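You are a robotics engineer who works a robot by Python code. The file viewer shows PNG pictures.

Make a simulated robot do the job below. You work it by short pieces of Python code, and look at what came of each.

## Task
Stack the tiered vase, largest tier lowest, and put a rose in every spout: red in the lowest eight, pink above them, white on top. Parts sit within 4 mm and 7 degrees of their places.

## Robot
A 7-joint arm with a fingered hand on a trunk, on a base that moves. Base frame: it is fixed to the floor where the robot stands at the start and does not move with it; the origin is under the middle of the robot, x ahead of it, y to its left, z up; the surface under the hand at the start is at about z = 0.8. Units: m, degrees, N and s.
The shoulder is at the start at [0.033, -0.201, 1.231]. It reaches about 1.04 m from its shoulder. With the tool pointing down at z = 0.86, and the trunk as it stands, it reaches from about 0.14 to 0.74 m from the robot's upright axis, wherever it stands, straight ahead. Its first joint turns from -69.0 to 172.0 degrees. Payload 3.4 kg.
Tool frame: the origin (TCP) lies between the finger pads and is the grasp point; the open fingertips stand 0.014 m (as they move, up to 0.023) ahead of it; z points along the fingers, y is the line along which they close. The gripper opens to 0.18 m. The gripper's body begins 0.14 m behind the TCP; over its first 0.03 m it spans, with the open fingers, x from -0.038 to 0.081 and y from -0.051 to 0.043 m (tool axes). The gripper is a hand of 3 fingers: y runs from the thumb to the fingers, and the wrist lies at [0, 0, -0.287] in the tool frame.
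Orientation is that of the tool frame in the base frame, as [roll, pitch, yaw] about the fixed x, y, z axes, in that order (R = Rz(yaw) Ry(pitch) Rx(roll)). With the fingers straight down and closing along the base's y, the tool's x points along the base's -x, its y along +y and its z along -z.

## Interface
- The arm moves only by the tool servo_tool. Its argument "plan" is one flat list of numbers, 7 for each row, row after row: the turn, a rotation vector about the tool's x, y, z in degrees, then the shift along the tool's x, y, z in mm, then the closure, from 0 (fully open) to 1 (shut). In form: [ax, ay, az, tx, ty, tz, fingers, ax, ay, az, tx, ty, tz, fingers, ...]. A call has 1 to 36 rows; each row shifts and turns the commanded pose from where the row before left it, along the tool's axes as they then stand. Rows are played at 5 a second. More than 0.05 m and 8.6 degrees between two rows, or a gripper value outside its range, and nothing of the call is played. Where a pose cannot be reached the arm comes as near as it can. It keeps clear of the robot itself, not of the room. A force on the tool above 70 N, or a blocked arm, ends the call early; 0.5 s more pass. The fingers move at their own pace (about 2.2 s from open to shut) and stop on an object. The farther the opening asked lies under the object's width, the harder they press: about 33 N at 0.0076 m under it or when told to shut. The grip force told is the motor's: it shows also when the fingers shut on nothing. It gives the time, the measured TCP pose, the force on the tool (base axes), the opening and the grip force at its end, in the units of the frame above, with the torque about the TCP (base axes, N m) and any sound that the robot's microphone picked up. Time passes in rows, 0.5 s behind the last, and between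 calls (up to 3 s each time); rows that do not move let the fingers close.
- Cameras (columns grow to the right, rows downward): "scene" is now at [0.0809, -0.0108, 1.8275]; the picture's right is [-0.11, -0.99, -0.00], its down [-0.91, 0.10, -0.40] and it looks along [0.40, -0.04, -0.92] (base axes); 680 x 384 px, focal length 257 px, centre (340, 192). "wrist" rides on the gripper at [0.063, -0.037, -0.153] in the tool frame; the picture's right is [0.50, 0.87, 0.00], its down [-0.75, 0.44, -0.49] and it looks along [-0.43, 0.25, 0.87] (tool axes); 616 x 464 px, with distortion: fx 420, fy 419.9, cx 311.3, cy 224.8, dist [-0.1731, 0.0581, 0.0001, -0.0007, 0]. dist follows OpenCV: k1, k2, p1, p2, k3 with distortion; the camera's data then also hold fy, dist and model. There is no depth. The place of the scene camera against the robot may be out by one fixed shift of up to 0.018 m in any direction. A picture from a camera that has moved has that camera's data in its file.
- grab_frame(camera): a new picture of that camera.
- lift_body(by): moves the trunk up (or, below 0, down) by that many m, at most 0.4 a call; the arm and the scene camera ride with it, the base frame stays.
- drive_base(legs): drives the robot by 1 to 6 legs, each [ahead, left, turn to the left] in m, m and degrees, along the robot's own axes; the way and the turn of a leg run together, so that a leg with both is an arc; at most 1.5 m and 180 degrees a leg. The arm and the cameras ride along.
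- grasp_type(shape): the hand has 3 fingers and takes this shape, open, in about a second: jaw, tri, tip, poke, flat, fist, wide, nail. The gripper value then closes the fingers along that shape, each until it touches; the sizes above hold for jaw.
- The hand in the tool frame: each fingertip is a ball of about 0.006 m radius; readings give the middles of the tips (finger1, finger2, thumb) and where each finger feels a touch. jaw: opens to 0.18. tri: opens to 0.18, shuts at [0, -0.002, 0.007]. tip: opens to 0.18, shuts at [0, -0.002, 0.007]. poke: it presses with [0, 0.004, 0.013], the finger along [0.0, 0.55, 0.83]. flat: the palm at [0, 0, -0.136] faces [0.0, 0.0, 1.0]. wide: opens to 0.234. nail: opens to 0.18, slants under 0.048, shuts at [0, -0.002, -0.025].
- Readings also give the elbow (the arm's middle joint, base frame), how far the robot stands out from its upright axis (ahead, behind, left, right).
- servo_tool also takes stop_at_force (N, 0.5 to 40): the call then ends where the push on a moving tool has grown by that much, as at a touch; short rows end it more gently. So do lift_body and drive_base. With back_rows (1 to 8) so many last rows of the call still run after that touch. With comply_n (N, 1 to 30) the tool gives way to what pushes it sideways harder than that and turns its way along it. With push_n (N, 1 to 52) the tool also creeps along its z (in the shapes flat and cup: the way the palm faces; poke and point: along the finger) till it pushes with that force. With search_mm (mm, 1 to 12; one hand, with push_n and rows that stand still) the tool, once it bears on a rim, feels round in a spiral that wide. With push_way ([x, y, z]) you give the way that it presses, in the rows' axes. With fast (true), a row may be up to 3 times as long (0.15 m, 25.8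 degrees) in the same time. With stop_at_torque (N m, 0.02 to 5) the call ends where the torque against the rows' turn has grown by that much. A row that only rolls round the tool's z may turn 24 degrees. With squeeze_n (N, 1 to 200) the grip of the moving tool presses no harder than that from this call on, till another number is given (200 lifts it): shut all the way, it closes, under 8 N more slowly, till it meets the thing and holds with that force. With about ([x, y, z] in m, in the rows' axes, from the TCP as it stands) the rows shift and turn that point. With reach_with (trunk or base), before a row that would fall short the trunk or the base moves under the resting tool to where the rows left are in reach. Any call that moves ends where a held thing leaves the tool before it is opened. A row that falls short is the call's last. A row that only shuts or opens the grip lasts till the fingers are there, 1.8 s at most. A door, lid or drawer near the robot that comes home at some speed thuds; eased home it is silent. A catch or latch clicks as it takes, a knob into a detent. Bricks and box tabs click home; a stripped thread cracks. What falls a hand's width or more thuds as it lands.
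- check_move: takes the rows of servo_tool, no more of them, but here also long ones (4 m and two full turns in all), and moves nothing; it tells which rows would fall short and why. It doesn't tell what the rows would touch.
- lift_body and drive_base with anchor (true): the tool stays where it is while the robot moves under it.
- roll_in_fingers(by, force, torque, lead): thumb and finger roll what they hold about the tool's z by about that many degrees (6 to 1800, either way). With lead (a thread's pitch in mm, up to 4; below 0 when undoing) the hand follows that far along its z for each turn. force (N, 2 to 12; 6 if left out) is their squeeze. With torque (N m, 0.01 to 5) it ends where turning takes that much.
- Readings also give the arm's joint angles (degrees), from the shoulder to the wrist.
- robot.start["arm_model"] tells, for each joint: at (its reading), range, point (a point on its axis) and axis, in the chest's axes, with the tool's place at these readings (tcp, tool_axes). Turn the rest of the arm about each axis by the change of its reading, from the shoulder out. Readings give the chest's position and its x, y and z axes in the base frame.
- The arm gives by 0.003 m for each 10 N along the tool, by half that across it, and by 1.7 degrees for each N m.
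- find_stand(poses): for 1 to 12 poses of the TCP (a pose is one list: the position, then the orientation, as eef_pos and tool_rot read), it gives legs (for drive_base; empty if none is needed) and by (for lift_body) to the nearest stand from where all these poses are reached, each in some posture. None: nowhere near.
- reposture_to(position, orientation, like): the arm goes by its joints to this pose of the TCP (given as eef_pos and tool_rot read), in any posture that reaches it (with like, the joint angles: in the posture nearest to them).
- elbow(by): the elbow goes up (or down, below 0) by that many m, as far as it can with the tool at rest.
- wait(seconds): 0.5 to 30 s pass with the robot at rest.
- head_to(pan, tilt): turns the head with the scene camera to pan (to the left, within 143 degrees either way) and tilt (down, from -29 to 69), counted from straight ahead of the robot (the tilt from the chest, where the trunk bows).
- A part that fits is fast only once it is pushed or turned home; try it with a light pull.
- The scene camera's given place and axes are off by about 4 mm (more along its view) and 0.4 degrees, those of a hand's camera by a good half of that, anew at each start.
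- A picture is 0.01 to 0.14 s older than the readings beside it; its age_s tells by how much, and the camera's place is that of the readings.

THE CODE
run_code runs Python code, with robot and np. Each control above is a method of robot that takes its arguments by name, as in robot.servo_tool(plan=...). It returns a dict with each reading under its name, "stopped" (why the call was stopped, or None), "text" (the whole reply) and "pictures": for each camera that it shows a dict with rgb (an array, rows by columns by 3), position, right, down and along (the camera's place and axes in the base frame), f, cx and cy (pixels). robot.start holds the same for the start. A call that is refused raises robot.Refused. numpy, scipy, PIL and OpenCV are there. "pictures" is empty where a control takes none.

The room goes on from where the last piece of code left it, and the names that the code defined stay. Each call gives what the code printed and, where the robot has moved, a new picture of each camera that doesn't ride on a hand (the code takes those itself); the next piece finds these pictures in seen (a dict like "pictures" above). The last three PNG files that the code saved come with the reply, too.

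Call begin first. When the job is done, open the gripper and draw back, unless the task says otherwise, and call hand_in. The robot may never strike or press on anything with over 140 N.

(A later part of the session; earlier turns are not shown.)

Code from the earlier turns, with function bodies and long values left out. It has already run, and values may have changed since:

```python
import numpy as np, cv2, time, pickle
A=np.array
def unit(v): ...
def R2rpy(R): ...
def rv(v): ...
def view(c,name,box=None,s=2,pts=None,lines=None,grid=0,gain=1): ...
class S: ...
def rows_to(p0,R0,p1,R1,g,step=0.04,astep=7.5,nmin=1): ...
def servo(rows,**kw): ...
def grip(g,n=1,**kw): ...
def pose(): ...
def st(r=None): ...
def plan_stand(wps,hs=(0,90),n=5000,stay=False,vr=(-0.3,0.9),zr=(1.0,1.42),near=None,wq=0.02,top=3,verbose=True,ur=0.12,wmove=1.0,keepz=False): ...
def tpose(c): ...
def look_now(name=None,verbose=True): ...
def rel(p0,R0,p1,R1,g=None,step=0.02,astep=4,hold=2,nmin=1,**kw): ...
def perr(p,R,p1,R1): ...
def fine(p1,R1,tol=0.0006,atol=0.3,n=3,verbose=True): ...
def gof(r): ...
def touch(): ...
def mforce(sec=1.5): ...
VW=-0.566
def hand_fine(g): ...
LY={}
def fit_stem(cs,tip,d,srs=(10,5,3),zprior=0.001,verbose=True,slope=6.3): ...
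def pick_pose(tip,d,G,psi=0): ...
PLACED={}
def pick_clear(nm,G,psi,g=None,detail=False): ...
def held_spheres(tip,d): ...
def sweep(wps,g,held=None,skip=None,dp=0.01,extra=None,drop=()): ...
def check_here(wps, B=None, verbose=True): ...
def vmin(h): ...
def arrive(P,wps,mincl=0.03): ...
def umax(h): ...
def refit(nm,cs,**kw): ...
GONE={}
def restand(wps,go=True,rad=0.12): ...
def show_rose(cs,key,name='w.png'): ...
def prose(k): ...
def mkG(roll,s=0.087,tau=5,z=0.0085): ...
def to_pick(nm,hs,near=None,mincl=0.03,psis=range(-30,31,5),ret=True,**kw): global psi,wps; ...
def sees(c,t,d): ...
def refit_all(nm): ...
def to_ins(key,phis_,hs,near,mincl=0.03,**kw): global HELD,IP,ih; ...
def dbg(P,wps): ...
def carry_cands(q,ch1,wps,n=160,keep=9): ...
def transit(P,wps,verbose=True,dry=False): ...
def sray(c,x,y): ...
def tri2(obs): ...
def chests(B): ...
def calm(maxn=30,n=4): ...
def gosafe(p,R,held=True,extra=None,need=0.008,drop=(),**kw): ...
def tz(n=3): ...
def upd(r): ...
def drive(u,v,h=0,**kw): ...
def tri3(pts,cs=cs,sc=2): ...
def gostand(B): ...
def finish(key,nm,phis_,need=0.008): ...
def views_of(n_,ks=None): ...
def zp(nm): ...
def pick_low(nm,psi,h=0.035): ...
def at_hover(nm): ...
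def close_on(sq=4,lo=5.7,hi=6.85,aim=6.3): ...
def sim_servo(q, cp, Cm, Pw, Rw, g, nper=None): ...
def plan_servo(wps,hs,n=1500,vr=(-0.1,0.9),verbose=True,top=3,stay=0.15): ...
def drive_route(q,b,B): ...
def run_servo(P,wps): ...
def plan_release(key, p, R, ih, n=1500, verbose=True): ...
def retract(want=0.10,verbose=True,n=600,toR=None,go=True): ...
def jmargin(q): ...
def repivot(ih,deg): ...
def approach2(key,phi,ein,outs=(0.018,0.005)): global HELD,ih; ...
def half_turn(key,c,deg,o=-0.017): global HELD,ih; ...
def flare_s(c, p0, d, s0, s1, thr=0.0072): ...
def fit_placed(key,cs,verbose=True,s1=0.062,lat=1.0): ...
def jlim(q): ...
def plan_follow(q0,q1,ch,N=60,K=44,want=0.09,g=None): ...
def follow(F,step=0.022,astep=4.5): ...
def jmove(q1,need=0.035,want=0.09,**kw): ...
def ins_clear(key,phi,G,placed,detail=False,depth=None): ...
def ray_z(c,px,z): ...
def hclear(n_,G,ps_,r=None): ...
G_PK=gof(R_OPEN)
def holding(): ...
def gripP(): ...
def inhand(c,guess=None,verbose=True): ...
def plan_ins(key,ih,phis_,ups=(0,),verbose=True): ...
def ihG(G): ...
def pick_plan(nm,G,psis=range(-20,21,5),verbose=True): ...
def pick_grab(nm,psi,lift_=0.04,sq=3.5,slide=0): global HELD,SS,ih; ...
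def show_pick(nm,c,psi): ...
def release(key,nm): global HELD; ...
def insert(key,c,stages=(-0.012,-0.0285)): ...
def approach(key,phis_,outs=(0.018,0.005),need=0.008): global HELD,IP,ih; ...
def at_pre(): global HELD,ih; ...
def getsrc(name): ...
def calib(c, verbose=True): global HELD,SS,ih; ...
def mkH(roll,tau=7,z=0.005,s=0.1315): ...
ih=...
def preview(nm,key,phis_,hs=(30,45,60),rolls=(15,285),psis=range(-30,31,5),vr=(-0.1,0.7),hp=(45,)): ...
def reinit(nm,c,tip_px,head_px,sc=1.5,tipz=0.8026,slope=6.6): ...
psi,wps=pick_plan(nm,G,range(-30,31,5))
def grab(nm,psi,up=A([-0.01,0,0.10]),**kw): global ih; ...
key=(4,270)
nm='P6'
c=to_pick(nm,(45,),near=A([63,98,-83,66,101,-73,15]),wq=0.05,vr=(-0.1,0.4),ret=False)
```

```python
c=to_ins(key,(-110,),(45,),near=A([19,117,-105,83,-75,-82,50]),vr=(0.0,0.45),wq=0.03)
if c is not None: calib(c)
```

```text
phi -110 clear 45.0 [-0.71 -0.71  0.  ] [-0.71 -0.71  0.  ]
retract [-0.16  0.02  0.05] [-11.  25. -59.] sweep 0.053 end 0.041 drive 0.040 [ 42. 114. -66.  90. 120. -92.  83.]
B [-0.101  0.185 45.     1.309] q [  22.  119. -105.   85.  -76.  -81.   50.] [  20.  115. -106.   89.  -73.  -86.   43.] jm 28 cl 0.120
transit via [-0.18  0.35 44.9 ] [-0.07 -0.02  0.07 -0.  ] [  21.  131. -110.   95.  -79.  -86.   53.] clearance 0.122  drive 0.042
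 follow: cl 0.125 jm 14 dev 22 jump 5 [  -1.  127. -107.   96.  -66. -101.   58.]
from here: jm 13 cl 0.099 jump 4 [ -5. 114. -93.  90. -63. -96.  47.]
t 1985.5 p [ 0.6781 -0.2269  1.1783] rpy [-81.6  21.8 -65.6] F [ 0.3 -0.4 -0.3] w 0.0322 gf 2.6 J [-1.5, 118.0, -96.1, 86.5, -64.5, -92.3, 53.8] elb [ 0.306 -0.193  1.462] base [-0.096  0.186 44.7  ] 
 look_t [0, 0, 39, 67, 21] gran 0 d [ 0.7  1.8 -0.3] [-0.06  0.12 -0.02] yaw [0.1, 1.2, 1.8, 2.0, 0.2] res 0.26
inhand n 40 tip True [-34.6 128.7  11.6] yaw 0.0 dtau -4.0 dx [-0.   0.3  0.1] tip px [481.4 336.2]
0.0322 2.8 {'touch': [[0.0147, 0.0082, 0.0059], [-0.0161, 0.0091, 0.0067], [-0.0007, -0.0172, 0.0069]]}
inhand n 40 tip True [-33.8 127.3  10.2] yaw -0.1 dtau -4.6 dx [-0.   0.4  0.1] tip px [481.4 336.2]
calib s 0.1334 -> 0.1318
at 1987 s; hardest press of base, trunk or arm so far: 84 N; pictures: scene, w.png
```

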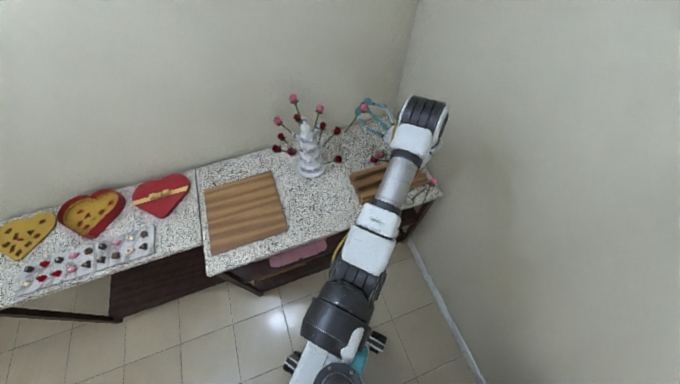

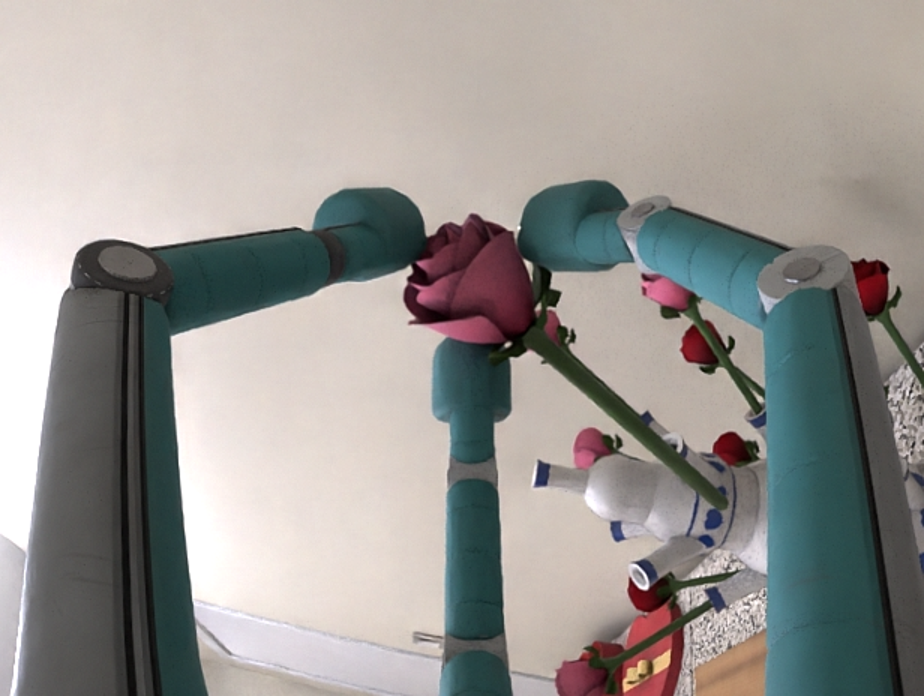

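```python
SS=0.133; ih=inhand(c,ih); HELD=held_spheres(*ih)
c=finish(key,nm,(-110,)); print(len(PLACED))
```

```text
inhand n 40 tip True [-34.4 128.3  11.3] yaw 0.0 dtau -4.1 dx [-0.   0.4  0.1] tip px [481.3 336.1]
[(-110, 45, 'vase')]
phi -110 clear 45.0 vase in (array([-0.7071, -0.7071,  0.    ]), 0.023542363688349725, 'vase', 0.09756731970356201) out (array([-0.7071, -0.7071,  0.    ]), 0.018410975538596126, 'own', 0.11988693433561992)
from here: jm 18 cl 0.121 jump 5 [ -3. 112. -93.  91. -62. -97.  45.]
 look_t [0, 0, 0, 78, 24] gran 0 d [ 0.5  2.6 -0.5] [-0.2   0.08 -0.  ] yaw [0.1, 1.2, 1.8, 1.7, 0.2] res 0.31
inhand n 39 tip True [-34.2 128.4  10.8] yaw -0.2 dtau -4.3 dx [ 0. -0. -0.] tip px [482.  336.7]
 look_t [0, 1, 0, 32, 24] gran 0 d [-0.1  0.7 -0.6] [-0.   -0.02  0.03] yaw [0.1, 0.4, 1.8, 1.7, 0.2] res 0.22
inhand n 41 tip True [-34.4 128.3  11.4] yaw -0.2 dtau -4.0 dx [ 0.  -0.1 -0. ] tip px [481.3 336. ]
out 18.7 [1.  0.7 0.5] ang 0.4 w 0.0322 2.4
 look_t [0, 6, 0, 56, 24] gran 0 d [-0.9  1.1  0.2] [-0.15  0.01  0.06] yaw [0.1, 0.7, 1.8, 1.6, 0.2] res 0.26
inhand n 41 tip True [-34.3 128.4  11. ] yaw -0.2 dtau -4.2 dx [ 0.  -0.1 -0. ] tip px [481.7 336.4]
out 5.2 [0.5 1.  0.8] ang 0.2 w 0.0322 3.2
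{'touch': [[0.0141, 0.0087, 0.0062], [-0.0159, 0.0092, 0.0052], [-0.0005, -0.0166, 0.0065]]}
out -13.6 [0.7 0.5 0.4] F ax 0.06 lat 0.15 0.0322
out -27.0 [-0.5 -0.5 -0.4] F ax -0.15 lat 0.11 0.0322
out -28.1 [-0.3 -0.4 -0.3] F ax -0.06 lat 0.42
out -29.0 [-0.4 -0.5 -0.4] F ax -0.26 lat 0.30
out -30.0 [ 0.6 -0.2 -0.2] F ax -0.15 lat 0.15
out -30.5 [ 0.4 -0.3 -0.2] F ax -0.35 lat 0.45
out -32.4 [-0.1  0.4  0.4] F ax -0.18 lat 0.18
seated False
10
at 2008 s; hardest press of base, trunk or arm so far: 84 N; pictures: scene, w.png, w0.png, w1.png
```

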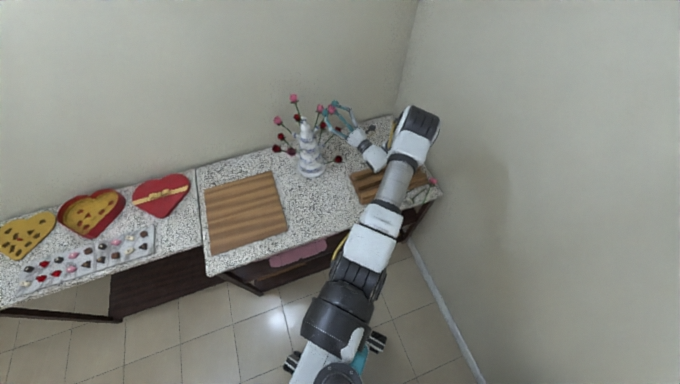

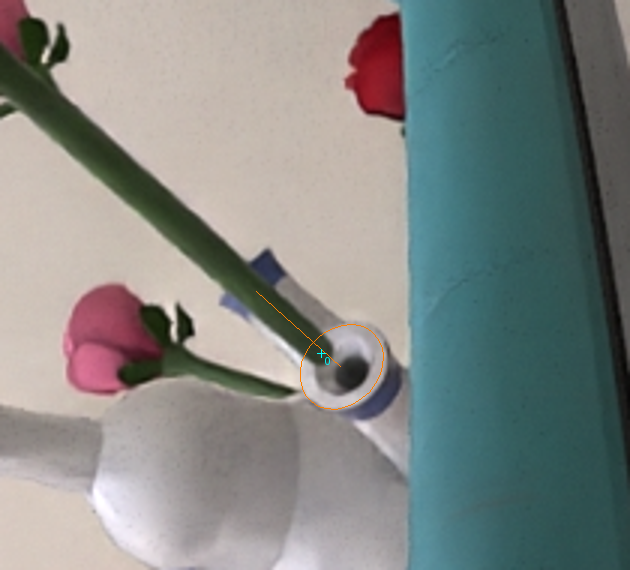

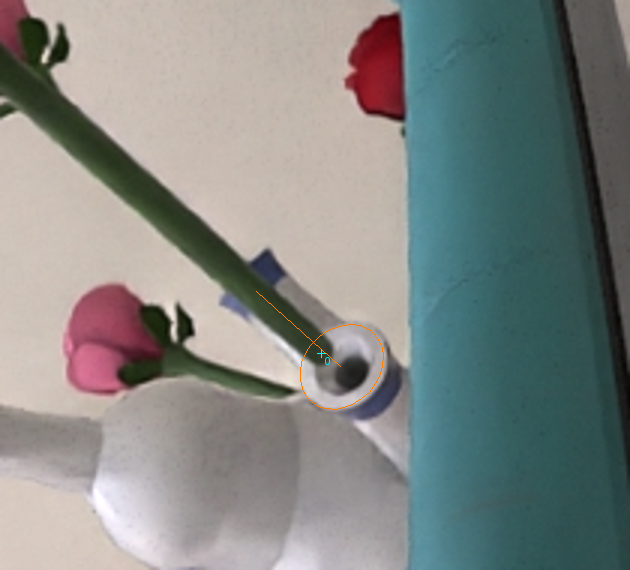

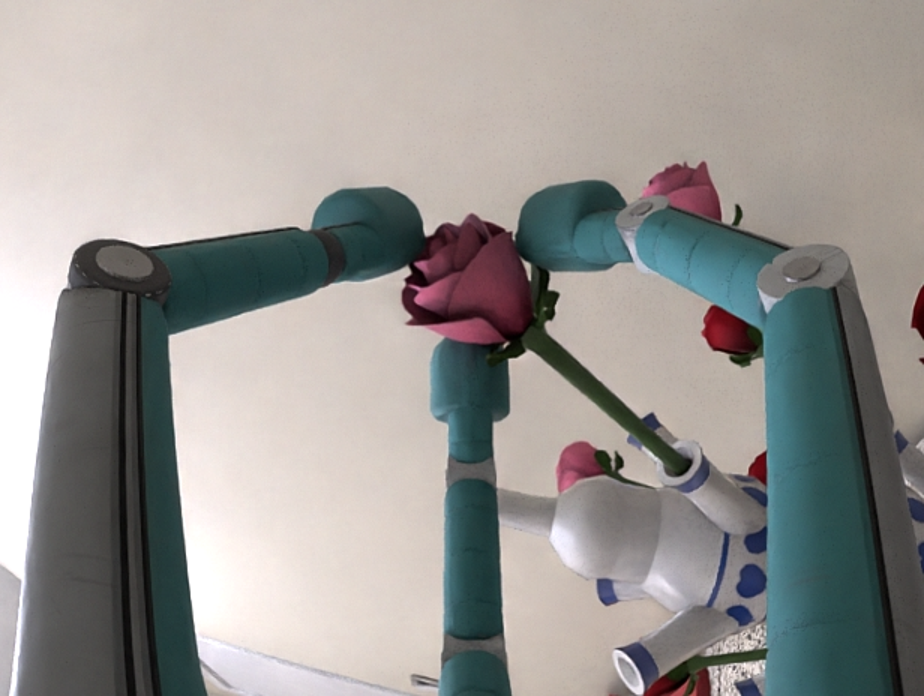

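```python
s_=getsrc('insert').replace("if f@dax>0.6 or e[0]<-0.034: break","if f@dax>0.6 or e[0]<-0.0315: break").replace("return f@dax>0.5 and e[0]<-0.027","return (f@dax>0.5 and e[0]<-0.027) or e[0]<-0.0305")
exec(s_); open('lib2.py','a').write('\n'+s_)
c=release(key,nm); st(); show_rose(S.c,key,'w2.png'); print(len(PLACED))
```

```text
back (0.057489321986685, (2, 270))
(4, 270) n [27] off [-0.4  0.2] side -0.2 sag -0.7 flare [np.float64(68.5)]
leave (array([-0.7071, -0.7071,  0.    ]), 0.019830071046777222, (4, 270), 0.12106583881412517)
 look_t [0, 17, 103, 86, 0] gran 0 d [-0.1  1.1  0.1] [-0.17  0.08  0.05] yaw [0.1, 1.2, 1.8, 1.9, 0.2] res 0.28
(4, 270) n [27, 27] off [-0.4  0.2] side -0.2 sag -0.7 flare [np.float64(68.5), np.float64(68.0)]
t 2015.0 p [ 0.653  -0.1967  1.1328] rpy [-78.4  22.9 -66.5] F [-0.6 -0.6  0.3] w 0.0486 gf 0.1 J [-1.9, 112.5, -94.4, 91.8, -61.6, -97.4, 44.8] elb [ 0.315 -0.205  1.427] base [-0.096  0.186 44.7  ] 
11
at 2015 s; hardest press of base, trunk or arm so far: 84 N; pictures: scene, w2.png
```

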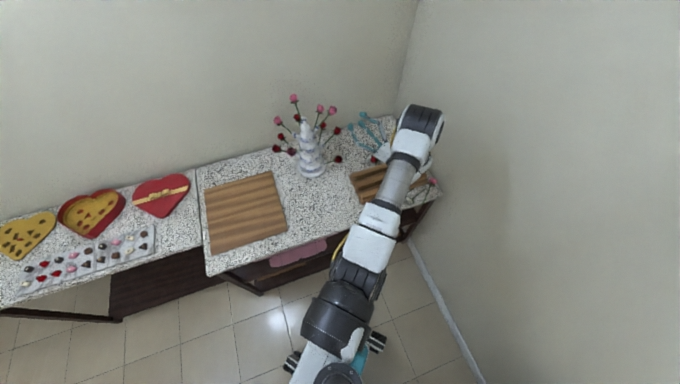

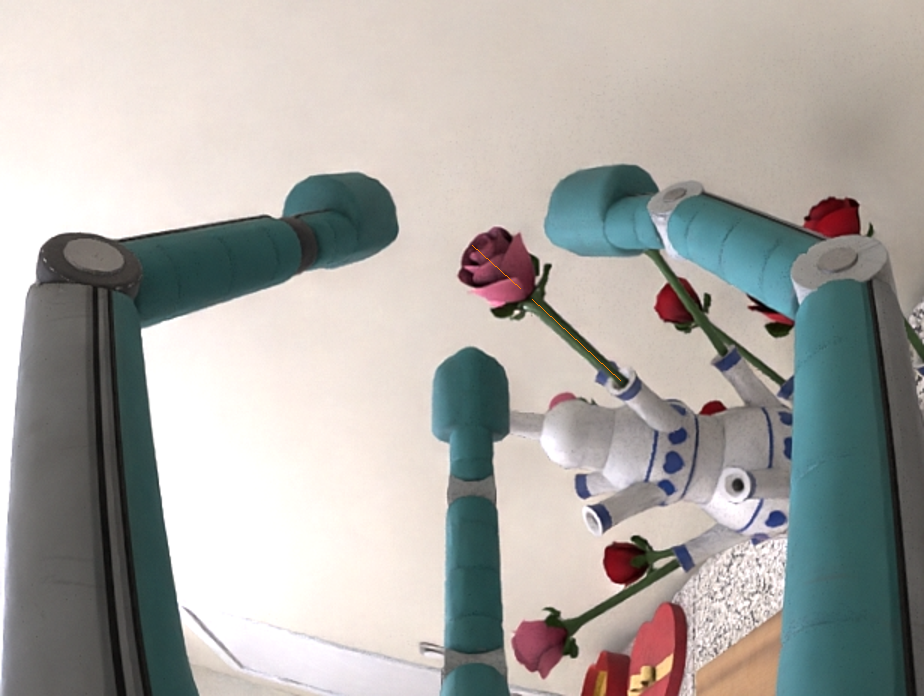

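```python
key=(3,225); nm='P7'
for roll in (15,285):
    G=mkH(roll)
    for ps_ in (-30,-25,-20,-15,-10,-5): print(roll,ps_,{k:round(v*1000,1) for k,v in pick_clear(nm,G,ps_,detail=True).items() if v<0.03})
preview(nm,None,None,hp=(45,))
for ph in (-160,-140,-120,-100):
    preview(None,key,(ph,),hs=(45,),rolls=(285,))
print(getsrc('scene_d'))
```

```text
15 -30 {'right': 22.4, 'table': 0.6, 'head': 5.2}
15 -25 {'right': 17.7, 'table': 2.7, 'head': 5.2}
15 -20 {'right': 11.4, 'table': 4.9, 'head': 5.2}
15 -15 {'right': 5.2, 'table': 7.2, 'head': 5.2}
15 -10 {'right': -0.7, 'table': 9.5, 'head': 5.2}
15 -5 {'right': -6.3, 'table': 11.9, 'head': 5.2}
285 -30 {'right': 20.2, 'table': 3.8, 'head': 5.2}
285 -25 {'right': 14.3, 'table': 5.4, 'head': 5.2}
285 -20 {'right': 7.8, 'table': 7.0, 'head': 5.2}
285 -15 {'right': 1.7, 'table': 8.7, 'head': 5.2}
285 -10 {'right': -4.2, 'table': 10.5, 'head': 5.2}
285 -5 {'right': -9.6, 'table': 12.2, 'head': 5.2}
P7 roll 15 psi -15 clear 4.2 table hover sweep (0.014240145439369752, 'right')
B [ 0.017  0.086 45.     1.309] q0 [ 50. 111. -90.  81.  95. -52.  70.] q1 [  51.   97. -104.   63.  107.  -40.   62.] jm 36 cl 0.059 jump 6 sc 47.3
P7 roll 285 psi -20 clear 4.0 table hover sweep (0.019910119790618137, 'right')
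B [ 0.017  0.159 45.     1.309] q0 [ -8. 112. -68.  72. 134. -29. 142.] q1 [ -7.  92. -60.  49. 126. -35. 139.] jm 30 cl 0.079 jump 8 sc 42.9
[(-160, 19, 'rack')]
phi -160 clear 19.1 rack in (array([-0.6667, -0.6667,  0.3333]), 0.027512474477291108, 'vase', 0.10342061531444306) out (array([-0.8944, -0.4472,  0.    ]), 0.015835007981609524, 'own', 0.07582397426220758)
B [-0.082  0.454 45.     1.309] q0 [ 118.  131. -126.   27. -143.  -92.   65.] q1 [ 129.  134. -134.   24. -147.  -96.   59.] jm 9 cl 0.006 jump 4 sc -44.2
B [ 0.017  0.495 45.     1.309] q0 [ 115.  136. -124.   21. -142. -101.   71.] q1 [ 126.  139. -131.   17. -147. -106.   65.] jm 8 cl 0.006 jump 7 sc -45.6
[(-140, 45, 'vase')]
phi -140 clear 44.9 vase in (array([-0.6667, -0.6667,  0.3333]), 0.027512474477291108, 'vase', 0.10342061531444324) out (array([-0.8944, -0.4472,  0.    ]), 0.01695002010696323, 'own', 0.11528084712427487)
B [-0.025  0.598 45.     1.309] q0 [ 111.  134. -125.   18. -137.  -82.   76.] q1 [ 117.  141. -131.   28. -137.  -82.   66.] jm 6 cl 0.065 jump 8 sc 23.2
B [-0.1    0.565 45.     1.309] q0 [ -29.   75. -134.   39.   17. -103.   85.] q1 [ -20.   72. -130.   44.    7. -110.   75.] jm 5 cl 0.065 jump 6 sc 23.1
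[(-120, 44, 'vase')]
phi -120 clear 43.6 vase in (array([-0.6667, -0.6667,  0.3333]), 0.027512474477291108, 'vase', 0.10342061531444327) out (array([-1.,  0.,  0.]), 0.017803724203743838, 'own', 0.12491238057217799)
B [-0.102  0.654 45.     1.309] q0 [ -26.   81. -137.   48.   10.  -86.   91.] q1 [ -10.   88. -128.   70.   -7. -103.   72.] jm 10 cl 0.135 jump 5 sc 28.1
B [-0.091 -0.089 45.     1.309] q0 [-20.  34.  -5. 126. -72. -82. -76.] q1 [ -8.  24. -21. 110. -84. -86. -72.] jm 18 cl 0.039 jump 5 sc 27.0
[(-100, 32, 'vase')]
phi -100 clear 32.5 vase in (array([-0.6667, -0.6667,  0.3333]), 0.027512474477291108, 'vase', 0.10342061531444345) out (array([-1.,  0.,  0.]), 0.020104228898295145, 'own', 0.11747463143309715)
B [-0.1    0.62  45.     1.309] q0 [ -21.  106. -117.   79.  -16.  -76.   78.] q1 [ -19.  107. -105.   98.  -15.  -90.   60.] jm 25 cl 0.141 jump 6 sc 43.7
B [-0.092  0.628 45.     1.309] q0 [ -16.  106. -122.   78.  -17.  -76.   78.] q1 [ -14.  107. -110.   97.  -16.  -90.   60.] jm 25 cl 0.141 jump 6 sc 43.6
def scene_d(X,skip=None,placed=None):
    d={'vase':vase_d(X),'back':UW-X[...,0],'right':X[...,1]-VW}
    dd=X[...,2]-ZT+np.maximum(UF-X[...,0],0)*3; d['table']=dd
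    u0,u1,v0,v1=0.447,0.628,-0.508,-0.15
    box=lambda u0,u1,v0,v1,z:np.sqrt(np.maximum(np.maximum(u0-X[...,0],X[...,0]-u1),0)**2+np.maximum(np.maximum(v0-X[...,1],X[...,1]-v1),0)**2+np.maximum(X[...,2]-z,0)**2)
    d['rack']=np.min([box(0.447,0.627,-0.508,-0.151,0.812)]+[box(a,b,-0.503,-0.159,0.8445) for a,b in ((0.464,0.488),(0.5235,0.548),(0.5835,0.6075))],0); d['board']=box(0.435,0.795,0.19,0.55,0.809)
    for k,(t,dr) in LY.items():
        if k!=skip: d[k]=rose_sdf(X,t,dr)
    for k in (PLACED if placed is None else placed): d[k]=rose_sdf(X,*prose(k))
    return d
at 2015 s; hardest press of base, trunk or arm so far: 84 N; pictures: none, as the robot has not moved
```

```python
G=mkH(285,z=0.0062)
psi,wps=pick_plan(nm,G,(-22,))
P=plan_stand(wps,hs=(45,),keepz=True,near=A([50,111,-90,81,95,-52,150]),top=3,wq=0.03,vr=(-0.1,0.4))
G=mkH(15,z=0.007); psi,wps=pick_plan(nm,G,(-20,))
P=plan_stand(wps,hs=(45,),keepz=True,near=A([50,111,-90,81,95,-52,70]),top=3,wq=0.03,vr=(-0.1,0.4))
preview(None,key,(-100,),hs=(45,),rolls=(15,))
print(getsrc('hand_fine'))
```

```text
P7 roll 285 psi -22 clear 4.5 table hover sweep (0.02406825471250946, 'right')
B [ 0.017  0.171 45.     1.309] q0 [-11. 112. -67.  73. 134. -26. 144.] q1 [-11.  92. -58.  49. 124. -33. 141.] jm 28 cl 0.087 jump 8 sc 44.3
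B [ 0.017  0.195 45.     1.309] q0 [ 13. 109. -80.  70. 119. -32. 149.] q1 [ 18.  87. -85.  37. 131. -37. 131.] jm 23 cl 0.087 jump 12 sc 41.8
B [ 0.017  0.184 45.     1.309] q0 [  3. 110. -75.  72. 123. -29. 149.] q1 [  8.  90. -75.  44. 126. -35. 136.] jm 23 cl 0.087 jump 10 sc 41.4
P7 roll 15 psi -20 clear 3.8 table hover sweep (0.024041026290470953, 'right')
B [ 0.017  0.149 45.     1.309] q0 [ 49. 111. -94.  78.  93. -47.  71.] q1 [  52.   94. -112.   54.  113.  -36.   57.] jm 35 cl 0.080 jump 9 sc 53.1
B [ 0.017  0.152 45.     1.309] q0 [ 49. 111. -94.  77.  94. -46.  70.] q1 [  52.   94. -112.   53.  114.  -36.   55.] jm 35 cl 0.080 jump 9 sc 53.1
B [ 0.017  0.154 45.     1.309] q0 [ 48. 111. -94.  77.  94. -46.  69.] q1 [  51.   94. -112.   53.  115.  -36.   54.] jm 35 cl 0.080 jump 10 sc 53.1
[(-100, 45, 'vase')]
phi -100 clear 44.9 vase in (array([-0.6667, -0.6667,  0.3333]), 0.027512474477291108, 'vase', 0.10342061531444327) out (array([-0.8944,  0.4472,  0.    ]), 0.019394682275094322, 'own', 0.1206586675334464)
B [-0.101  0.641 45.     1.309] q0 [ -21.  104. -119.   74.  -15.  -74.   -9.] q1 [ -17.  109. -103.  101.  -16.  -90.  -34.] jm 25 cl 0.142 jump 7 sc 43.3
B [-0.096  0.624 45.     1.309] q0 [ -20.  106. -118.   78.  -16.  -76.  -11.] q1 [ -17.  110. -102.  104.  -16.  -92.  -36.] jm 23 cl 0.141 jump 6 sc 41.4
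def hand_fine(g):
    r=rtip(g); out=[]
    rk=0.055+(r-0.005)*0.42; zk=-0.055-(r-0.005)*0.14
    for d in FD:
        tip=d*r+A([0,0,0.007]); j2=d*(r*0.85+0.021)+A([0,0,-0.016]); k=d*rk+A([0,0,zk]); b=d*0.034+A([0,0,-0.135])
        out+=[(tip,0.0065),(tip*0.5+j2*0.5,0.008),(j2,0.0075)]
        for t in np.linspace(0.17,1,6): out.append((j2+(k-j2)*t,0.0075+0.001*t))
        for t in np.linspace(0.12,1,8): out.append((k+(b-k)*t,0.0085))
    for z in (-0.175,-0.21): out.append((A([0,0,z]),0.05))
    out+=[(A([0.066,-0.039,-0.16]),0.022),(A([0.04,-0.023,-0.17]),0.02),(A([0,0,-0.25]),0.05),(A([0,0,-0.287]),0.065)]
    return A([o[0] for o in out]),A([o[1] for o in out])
at 2015 s; hardest press of base, trunk or arm so far: 84 N; pictures: none, as the robot has not moved
```

```python
G=mkH(15,z=0.007)
retract()
c=to_pick(nm,(45,),near=A([49,111,-94,78,93,-47,71]),wq=0.05,vr=(0.05,0.3),psis=(-19,),ret=False); st()
if c is not None: print('flare',flare_s(c,*LY[nm],0.09,0.12))
```

```text
retract [-0.   -0.02  0.09] [ 0.  0. -0.] sweep 0.093 end 0.125 drive 0.116 [ -2. 123. -97.  95. -62. -96.  53.]
P7 roll 15 psi -19 clear 4.2 table hover sweep (0.022161115011461736, 'right')
B [ 0.017  0.135 45.     1.31 ] q [ 48. 111. -92.  79.  94. -47.  71.] [  50.   95. -108.   57.  111.  -37.   58.] jm 36 cl 0.076
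transit via [-0.1   0.19 44.7 ] [ -0.14   0.15   0.05 -24.8 ] [ 42. 127. -82. 121.  82. -60. 125.] clearance 0.105  drive 0.108
 follow: cl 0.090 jm 18 dev 15 jump 3 [ 57. 126. -88. 121.  78. -70. 124.]
from here: jm 22 cl 0.076 jump 9 [  61.   95. -117.   56.  108.  -38.   59.]
t 2041.4 p [ 0.7362 -0.4742  0.9278] rpy [161.2   3.   37. ] F [-0.6 -0.   0.5] w 0.0486 gf 0.2 J [57.6, 112.1, -95.9, 80.4, 88.1, -51.5, 71.9] elb [ 0.359 -0.324  1.367] base [ 0.016  0.131 44.3  ] 
loc n 61 d [-1.2  2.4 -0.1] [-0.25 -0.08 -0.11] res px 0.09
stem n [44] tips [True] tip [ 636.4 -562.2  797.9] az 25.0 slope 8.3 res 0.13 dia 4.7
P7 shift 0.4 mm, 0.1 deg
loc n 55 d [-2.2  1.7 -0.8] [-0.09 -0.22  0.01] res px 0.11
stem n [44] tips [True] tip [ 636.1 -562.4  797.9] az 25.0 slope 8.3 res 0.12 dia 4.8
P7 shift 0.4 mm, 0.0 deg
{'right': 10.7, 'table': 7.2, 'head': 5.2}
t 2046.1 p [ 0.7472 -0.4932  0.8578] rpy [161.8   3.2  37. ] F [-0.5 -0.1  0.2] w 0.0461 gf 0.1 J [57.9, 102.6, -106.2, 67.5, 96.7, -42.8, 66.1] elb [ 0.403 -0.301  1.331] base [ 0.016  0.131 44.3  ] 
flare 0.10650000000000001
at 2046 s; hardest press of base, trunk or arm so far: 84 N; pictures: scene, w.png
```

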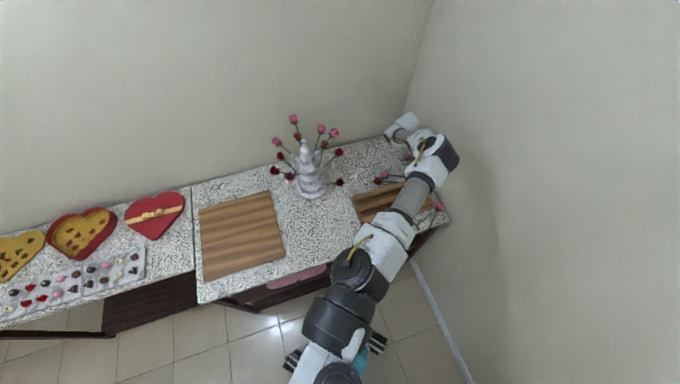

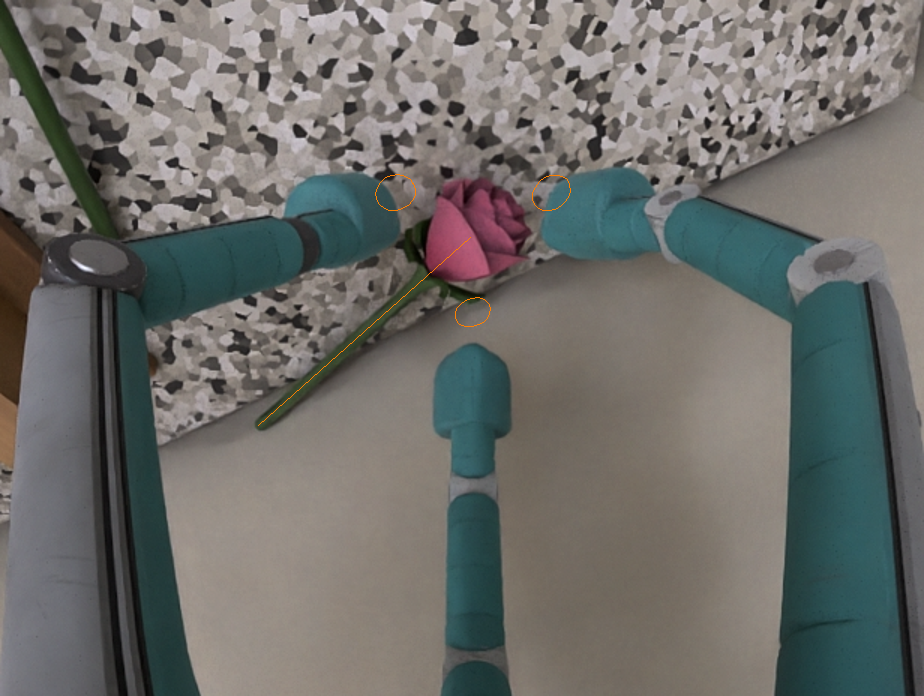

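```python
G['s']=0.1325
grab(nm,psi,up=A([-0.01,0.05,0.10]),slide=A([0.008,0.02,0.006]))
```

```text
STOP stopped in row 10: the force on the tool changed by as much as was asked; the commanded pose now lies on the row's line, as far along as the tool got
t 2049.5 p [ 0.7546 -0.5037  0.8239] rpy [161.9   3.1  36.5] F [-0.3  0.1 -0.8] w 0.0461 gf 0.1 J [57.7, 95.9, -112.6, 57.7, 107.0, -38.9, 59.7] elb [ 0.431 -0.282  1.305] base [ 0.016  0.131 44.3  ] stopped in row 10: the force on the tool changed by as much as was asked; the commanded pose now lies on the row's line, as far along as the tool got
picked False
t 2049.5 p [ 0.7546 -0.5037  0.8239] rpy [161.9   3.1  36.5] F [-0.3  0.1 -0.8] w 0.0461 gf 0.1 J [57.7, 95.9, -112.6, 57.7, 107.0, -38.9, 59.7] elb [ 0.431 -0.282  1.305] base [ 0.016  0.131 44.3  ] stopped in row 10: the force on the tool changed by as much as was asked; the commanded pose now lies on the row's line, as far along as the tool got
at 2049 s; hardest press of base, trunk or arm so far: 84 N; pictures: scene, w.png
```

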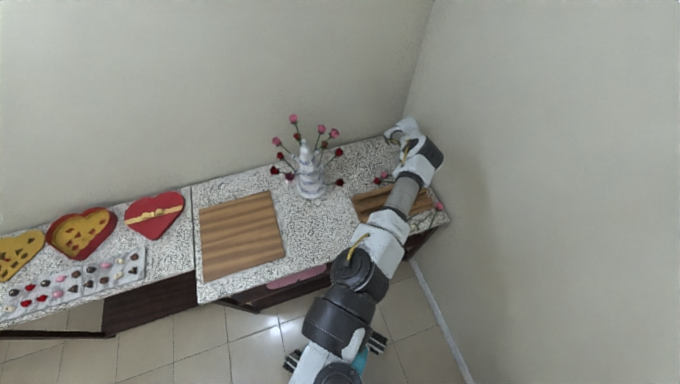

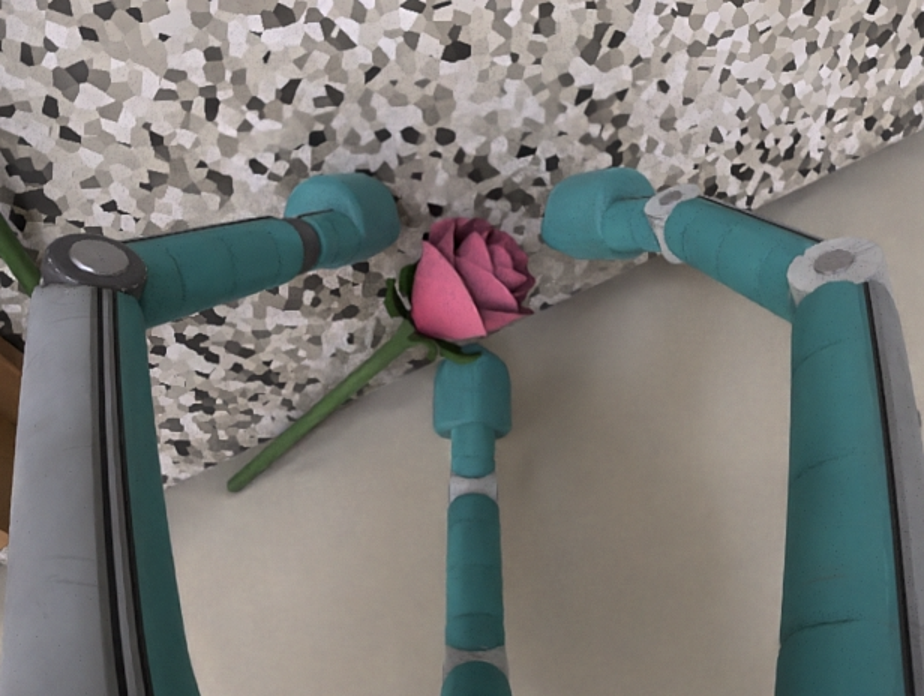

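```python
c=look_now(verbose=True); p0,R0=tpose(c); p,R=pick_pose(*LY[nm],G,psi); e,a=perr(p0,R0,p,R); print(e,a,e@R,touch(),mforce(0.8))
ft=A(S.r['fingertips']); print((ft@R0.T+p0).round(4)); fit_stem([c],*LY[nm],srs=(8,4,3),**zp(nm))
hc,hr=hand_fine(G_PK); X=hc@R0.T+p0; print((X[:,2]-hr-0.8).min(),(X[:,1]-hr-VW).min())
```

```text
loc n 48 d [-2.4  1.2 -0.5] [-0.24 -0.07  0.04] res px 0.12
[1.3 1.7 0.7] [ 0.36  0.21 -0.33] [ 2.0195 -0.2883 -0.9531] {} [-0.1269  0.1969  0.28  ]
[[ 0.7838 -0.5004  0.8204]
 [ 0.7448 -0.5314  0.8244]
 [ 0.7387 -0.4828  0.8088]]
stem n [44] tips [True] tip [ 636.7 -562.2  797.9] az 24.9 slope 8.3 res 0.10 dia 4.9
0.002208521233431515 0.012559119848517097
at 2050 s; hardest press of base, trunk or arm so far: 84 N; pictures: scene
```

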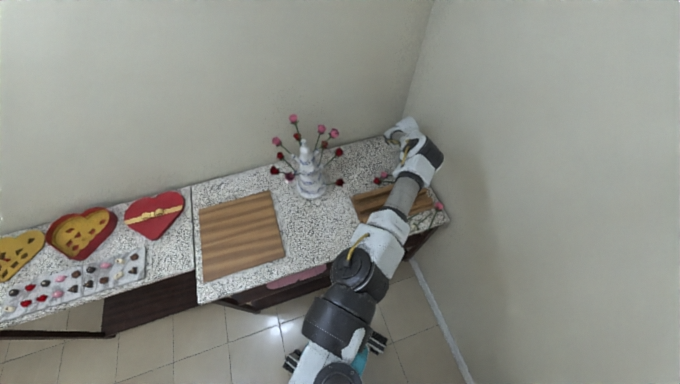

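```python
print(getsrc('perr'),getsrc('tz'))
pt=p.copy(); pt[2]=max(p[2],p0[2]-0.0003)
r=rel(p0,R0,pt,R,step=0.001,stop_at_force=2.5); c=look_now(verbose=False); p0,R0=tpose(c); print(perr(p0,R0,p,R))
grip(gof(0.026),1,squeeze_n=3.5); grip(1.0,4,squeeze_n=3.5); z,n=tz(4); print(z,n,S.r['gripper_width'],S.r['gripper_force'],touch())
c=look_now(verbose=False); view(c,'w.png',s=1.5,gain=1.3)
```

```text
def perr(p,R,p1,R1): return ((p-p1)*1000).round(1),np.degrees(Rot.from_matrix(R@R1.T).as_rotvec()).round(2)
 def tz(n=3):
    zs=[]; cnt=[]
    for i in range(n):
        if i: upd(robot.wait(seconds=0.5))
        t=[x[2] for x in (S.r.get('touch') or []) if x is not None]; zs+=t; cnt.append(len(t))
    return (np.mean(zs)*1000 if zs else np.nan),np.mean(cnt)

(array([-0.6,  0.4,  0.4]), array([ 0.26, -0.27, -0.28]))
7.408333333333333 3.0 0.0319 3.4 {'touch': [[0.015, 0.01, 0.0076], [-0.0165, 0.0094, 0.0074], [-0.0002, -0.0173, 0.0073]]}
at 2056 s; hardest press of base, trunk or arm so far: 84 N; pictures: scene, w.png
```

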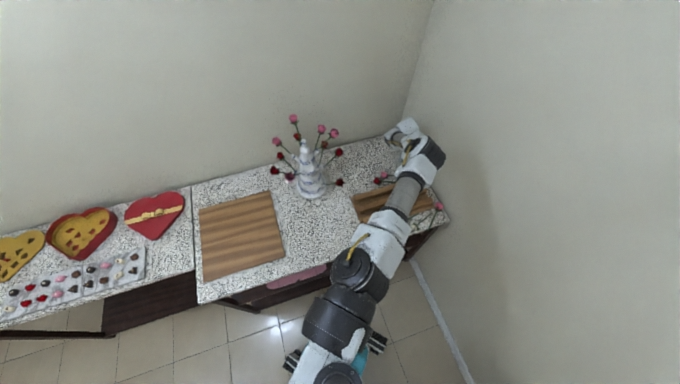

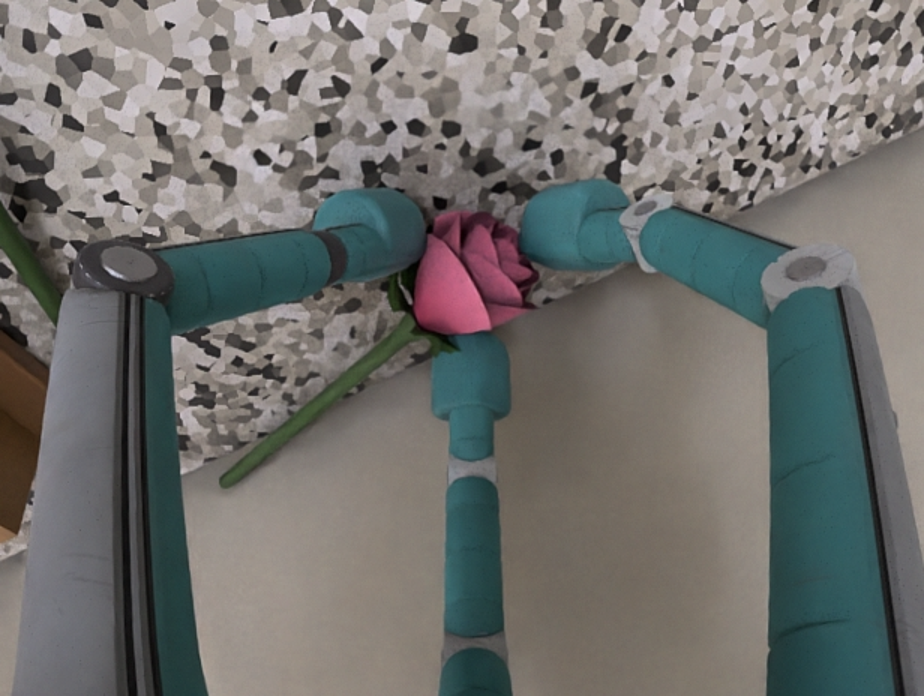

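```python
grip(gof(0.0245),2); p1,R1=pose(); r=rel(p1,R1,p1+R1[:,2]*0.0016,R1,step=0.0008,stop_at_force=2.5)
grip(1.0,4,squeeze_n=3.5); z,n=tz(4); print(z,n,S.r['gripper_width'],S.r['gripper_force'],touch(),mforce(0.8))
c=look_now(verbose=False); view(c,'w.png',s=1.5,gain=1.3); print(perr(*tpose(c),p,R))
```

```text
7.4333333333333345 3.0 0.032 3.4 {'touch': [[0.0153, 0.0094, 0.0086], [-0.0155, 0.0089, 0.0065], [0.0, -0.0177, 0.0069]]} [ 0.0508  0.0038 -0.06  ]
(array([-0.3,  0.3, -0.3]), array([-0.35, -0.13,  0.26]))
at 2062 s; hardest press of base, trunk or arm so far: 84 N; pictures: scene, w.png
```

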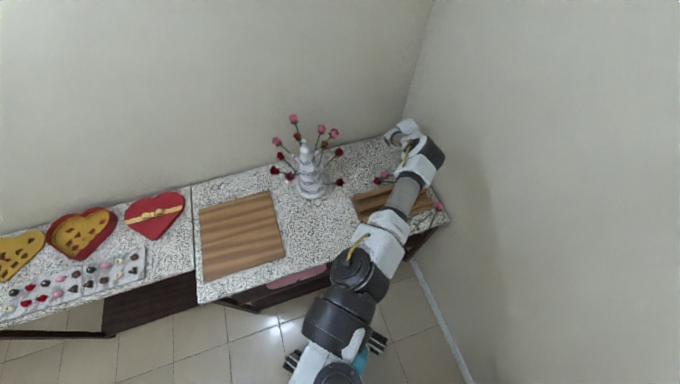

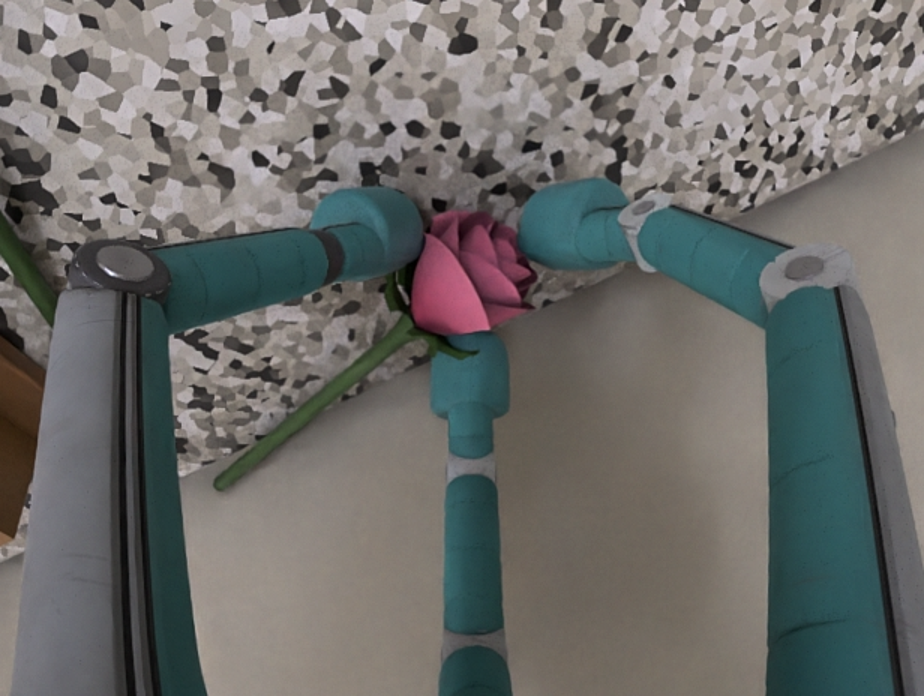

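```python
grip(gof(0.0245),2); p1,R1=pose(); r=rel(p1,R1,p1+R1[:,2]*0.002,R1,step=0.0007,stop_at_force=2.5); print(touch())
grip(1.0,4,squeeze_n=3.5); z,n=tz(4); print(z,n,S.r['gripper_width'],S.r['gripper_force'],touch(),mforce(0.8))
c=look_now(verbose=False); view(c,'w.png',s=1.5,gain=1.3); print(perr(*tpose(c),p,R))
```

```text
{'touch': [None, None, [0.0039, -0.0252, 0.0132]]}
7.850000000000001 3.0 0.0299 4.1 {'touch': [[0.0143, 0.0096, 0.0079], [-0.0151, 0.0085, 0.0072], [-0.0005, -0.0179, 0.008]]} [-0.0453  0.2877  1.06  ]
(array([ 0.5,  0. , -1.6]), array([-0.21, -0.08,  0.24]))
at 2068 s; hardest press of base, trunk or arm so far: 84 N; pictures: scene, w.png
```

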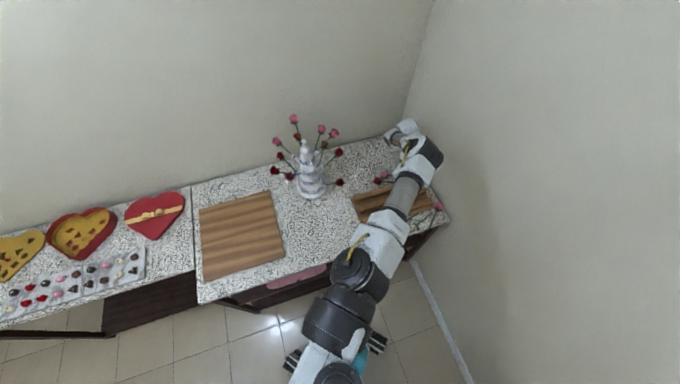

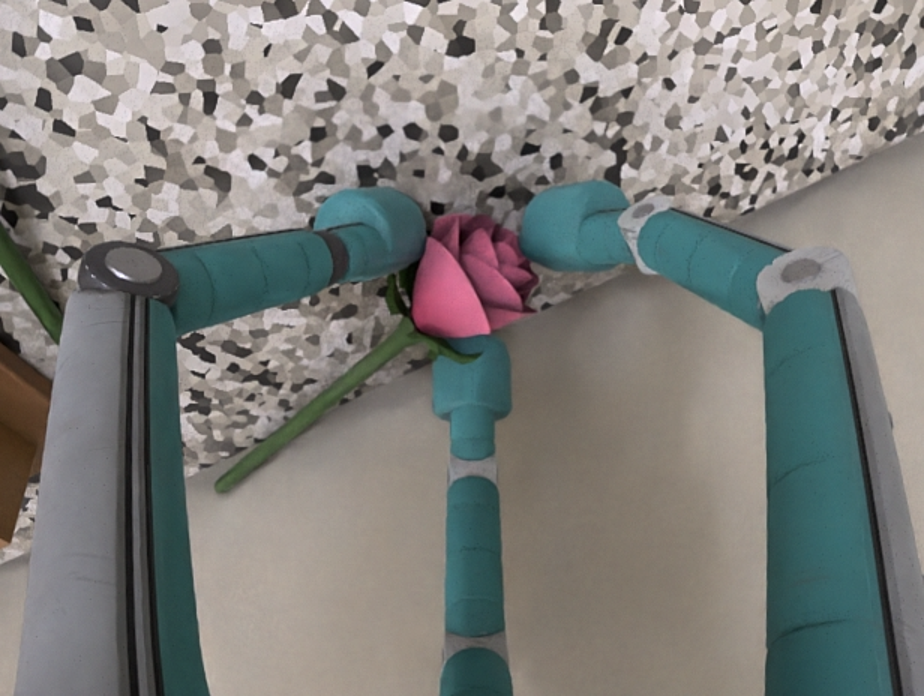

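```python
code='''
def after_close(nm,lift_=0.04,slide=0):
    global ih,HELD,SS
    c=look_now(verbose=False); S.pk0=c; p0,R0=tpose(c); fs=fit_stem([c],*LY[nm],srs=(8,4,3),**zp(nm))
    if fs is None or not S.ntip: print('no stem fit in the grasp'); fs=LY[nm]
    ih=(R0.T@(fs[0]-p0),R0.T@fs[1]); SS=float((G['P']-ih[0])@ih[1]); S.Pc=ih[0]+ih[1]*SS; print('s %.4f'%SS,'centre',(S.Pc*1000).round(1))
    p0,R0=pose()
    if np.any(slide):
        p1=p0+A([0,0,0.003]); servo(rows_to(p0,R0,p1,R0,1.0,0.002,4)+rows_to(p1,R0,p1+slide,R0,1.0,0.005,4),stop_at_force=3); p0,R0=pose()
    r=rel(p0,R0,p0+A([0,0,lift_]),R0,step=0.005,stop_at_force=3)
    c=look_now(verbose=False); S.pk=c; i2=inhand(c,ih); print('w',S.r['gripper_width'],touch())
    if i2 is None or not holding(): return False
    ih=i2; HELD=held_spheres(*ih); GONE[nm]=LY.pop(nm); return True
'''
exec(code); open('lib2.py','a').write(code)
print(after_close(nm,lift_=0.012,slide=A([0.012,0.03,0.006]))); print(tz(6)); calib(S.pk); view(S.pk,'w.png',s=1.5,gain=1.3); st()
```

```text
stem n [44] tips [True] tip [ 633.9 -560.5  797.9] az 24.1 slope 8.3 res 0.11 dia 4.9
s 0.1340 centre [-0.2 -0.1  5. ]
inhand n 41 tip True [-128.5  -36.    19. ] yaw 0.6 dtau -1.0 dx [-0.  0. -0.] tip px [146.4 327.8]
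w 0.0287 {'touch': [[0.0149, 0.0111, 0.0075], [-0.0158, 0.0096, 0.0076], [-0.0002, -0.0168, 0.0081]]}
True
(np.float64(7.716666666666667), np.float64(3.0))
inhand n 41 tip True [-127.5  -36.    18.2] yaw 0.7 dtau -1.3 dx [ 0.  0. -0.] tip px [146.5 327.7]
calib s 0.1340 -> 0.1329
t 2074.1 p [ 0.7651 -0.4745  0.8434] rpy [161.4   3.1  37.2] F [-0.2  0.4 -0.6] w 0.0287 gf 3.1 J [57.4, 99.2, -106.3, 65.5, 96.0, -42.3, 68.3] elb [ 0.418 -0.289  1.319] base [ 0.016  0.131 44.3  ]
at 2074 s; hardest press of base, trunk or arm so far: 84 N; pictures: scene, w.png
```

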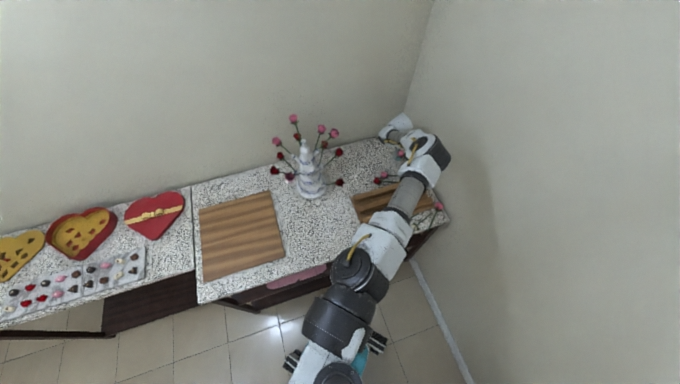

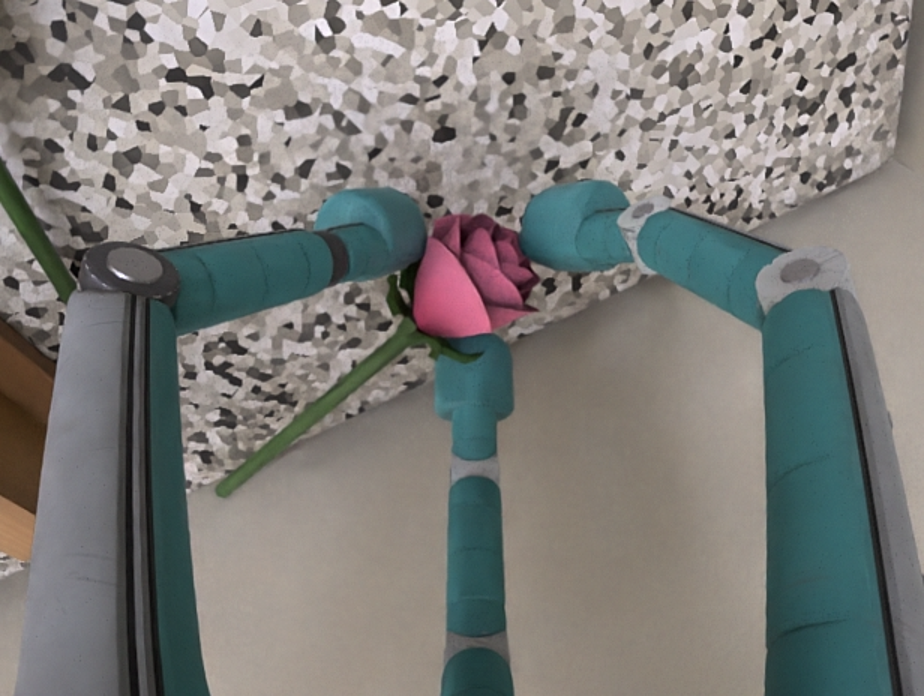

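```python
code='''
def lay_pose(head_uv,az,psi=0,gap=0.0005):
    # tool pose that lays the held rose with its grasp centre over head_uv, at azimuth az
    d=A([np.cos(np.radians(az))*np.cos(np.radians(6.5)),np.sin(np.radians(az))*np.cos(np.radians(6.5)),np.sin(np.radians(6.5))])
    tip=A([head_uv[0]-d[0]*SS,head_uv[1]-d[1]*SS,0.8028+gap]); z=unit(A([0,0,-1.])+d*d[2]); z=rv(d*psi)@z
    a=ih[1]; zt=unit(A([0,0,1.])-a*a[2]); R=np.stack([d,np.cross(z,d),z],1)@np.stack([a,np.cross(zt,a),zt],1).T
    return tip-R@ih[0],R,(tip,d)
def lay_down(nm,head_uv,az,psi=0):
    global HELD
    p,R,ly=lay_pose(head_uv,az,psi)
    c=fine(p+A([0,0,0.008]),R,tol=0.0012,atol=0.6,n=1,verbose=False); p0,R0=tpose(c)
    r=rel(p0,R0,p,R,step=0.0015,stop_at_force=1.8); f=mforce(0.8); print('down',f.round(2))
    for i in range(3):
        if f[2]>0.5 or r['stopped']: break
        p1,R1=pose(); r=rel(p1,R1,p1-A([0,0,0.0008]),R1,step=0.0004,stop_at_force=1.8); f=mforce(0.8); print('down',f.round(2))
    grip(gof(0.0245),2); grip(G_PK,2); HELD=None; LY[nm]=(ly[0]-A([0,0,0.0005]),ly[1]); GONE.pop(nm,None)
    c=look_now(verbose=False); refit(nm,[c],**zp(nm)); return c
'''
exec(code); open('lib2.py','a').write(code)
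p,R,ly=lay_pose((0.81,-0.39),25); print(p,R2rpy(R)); jm,cl=check_here([(p+A([0,0,0.02]),R),(p,R)]); print(sweep([pose(),(p+A([0,0,0.02]),R),(p,R)],S.g,HELD,drop=('table',)))
if jm>12 and cl>0.03 and gosafe(p+A([0,0,0.02]),R,need=0.0,drop=('table',),step=0.01,astep=2) is not None:
    c=look_now(verbose=False); i2=inhand(c,ih); print(tz(3),S.r['gripper_width'])
    if i2 is not None:
        ih=i2; c=lay_down(nm,(0.81,-0.39),25); view(c,'w.png',s=1.5,gain=1.3); st()
```

```text
[ 0.8101 -0.3899  0.8234] [179.7745  -0.7997  40.7506]
from here: jm -99 cl 0.080 jump 37 [ 42.  72. -55.  16.  98. -74.  31.]
(0.026440069776938167, 'rack')
at 2074 s; hardest press of base, trunk or arm so far: 84 N; pictures: none, as the robot has not moved
```

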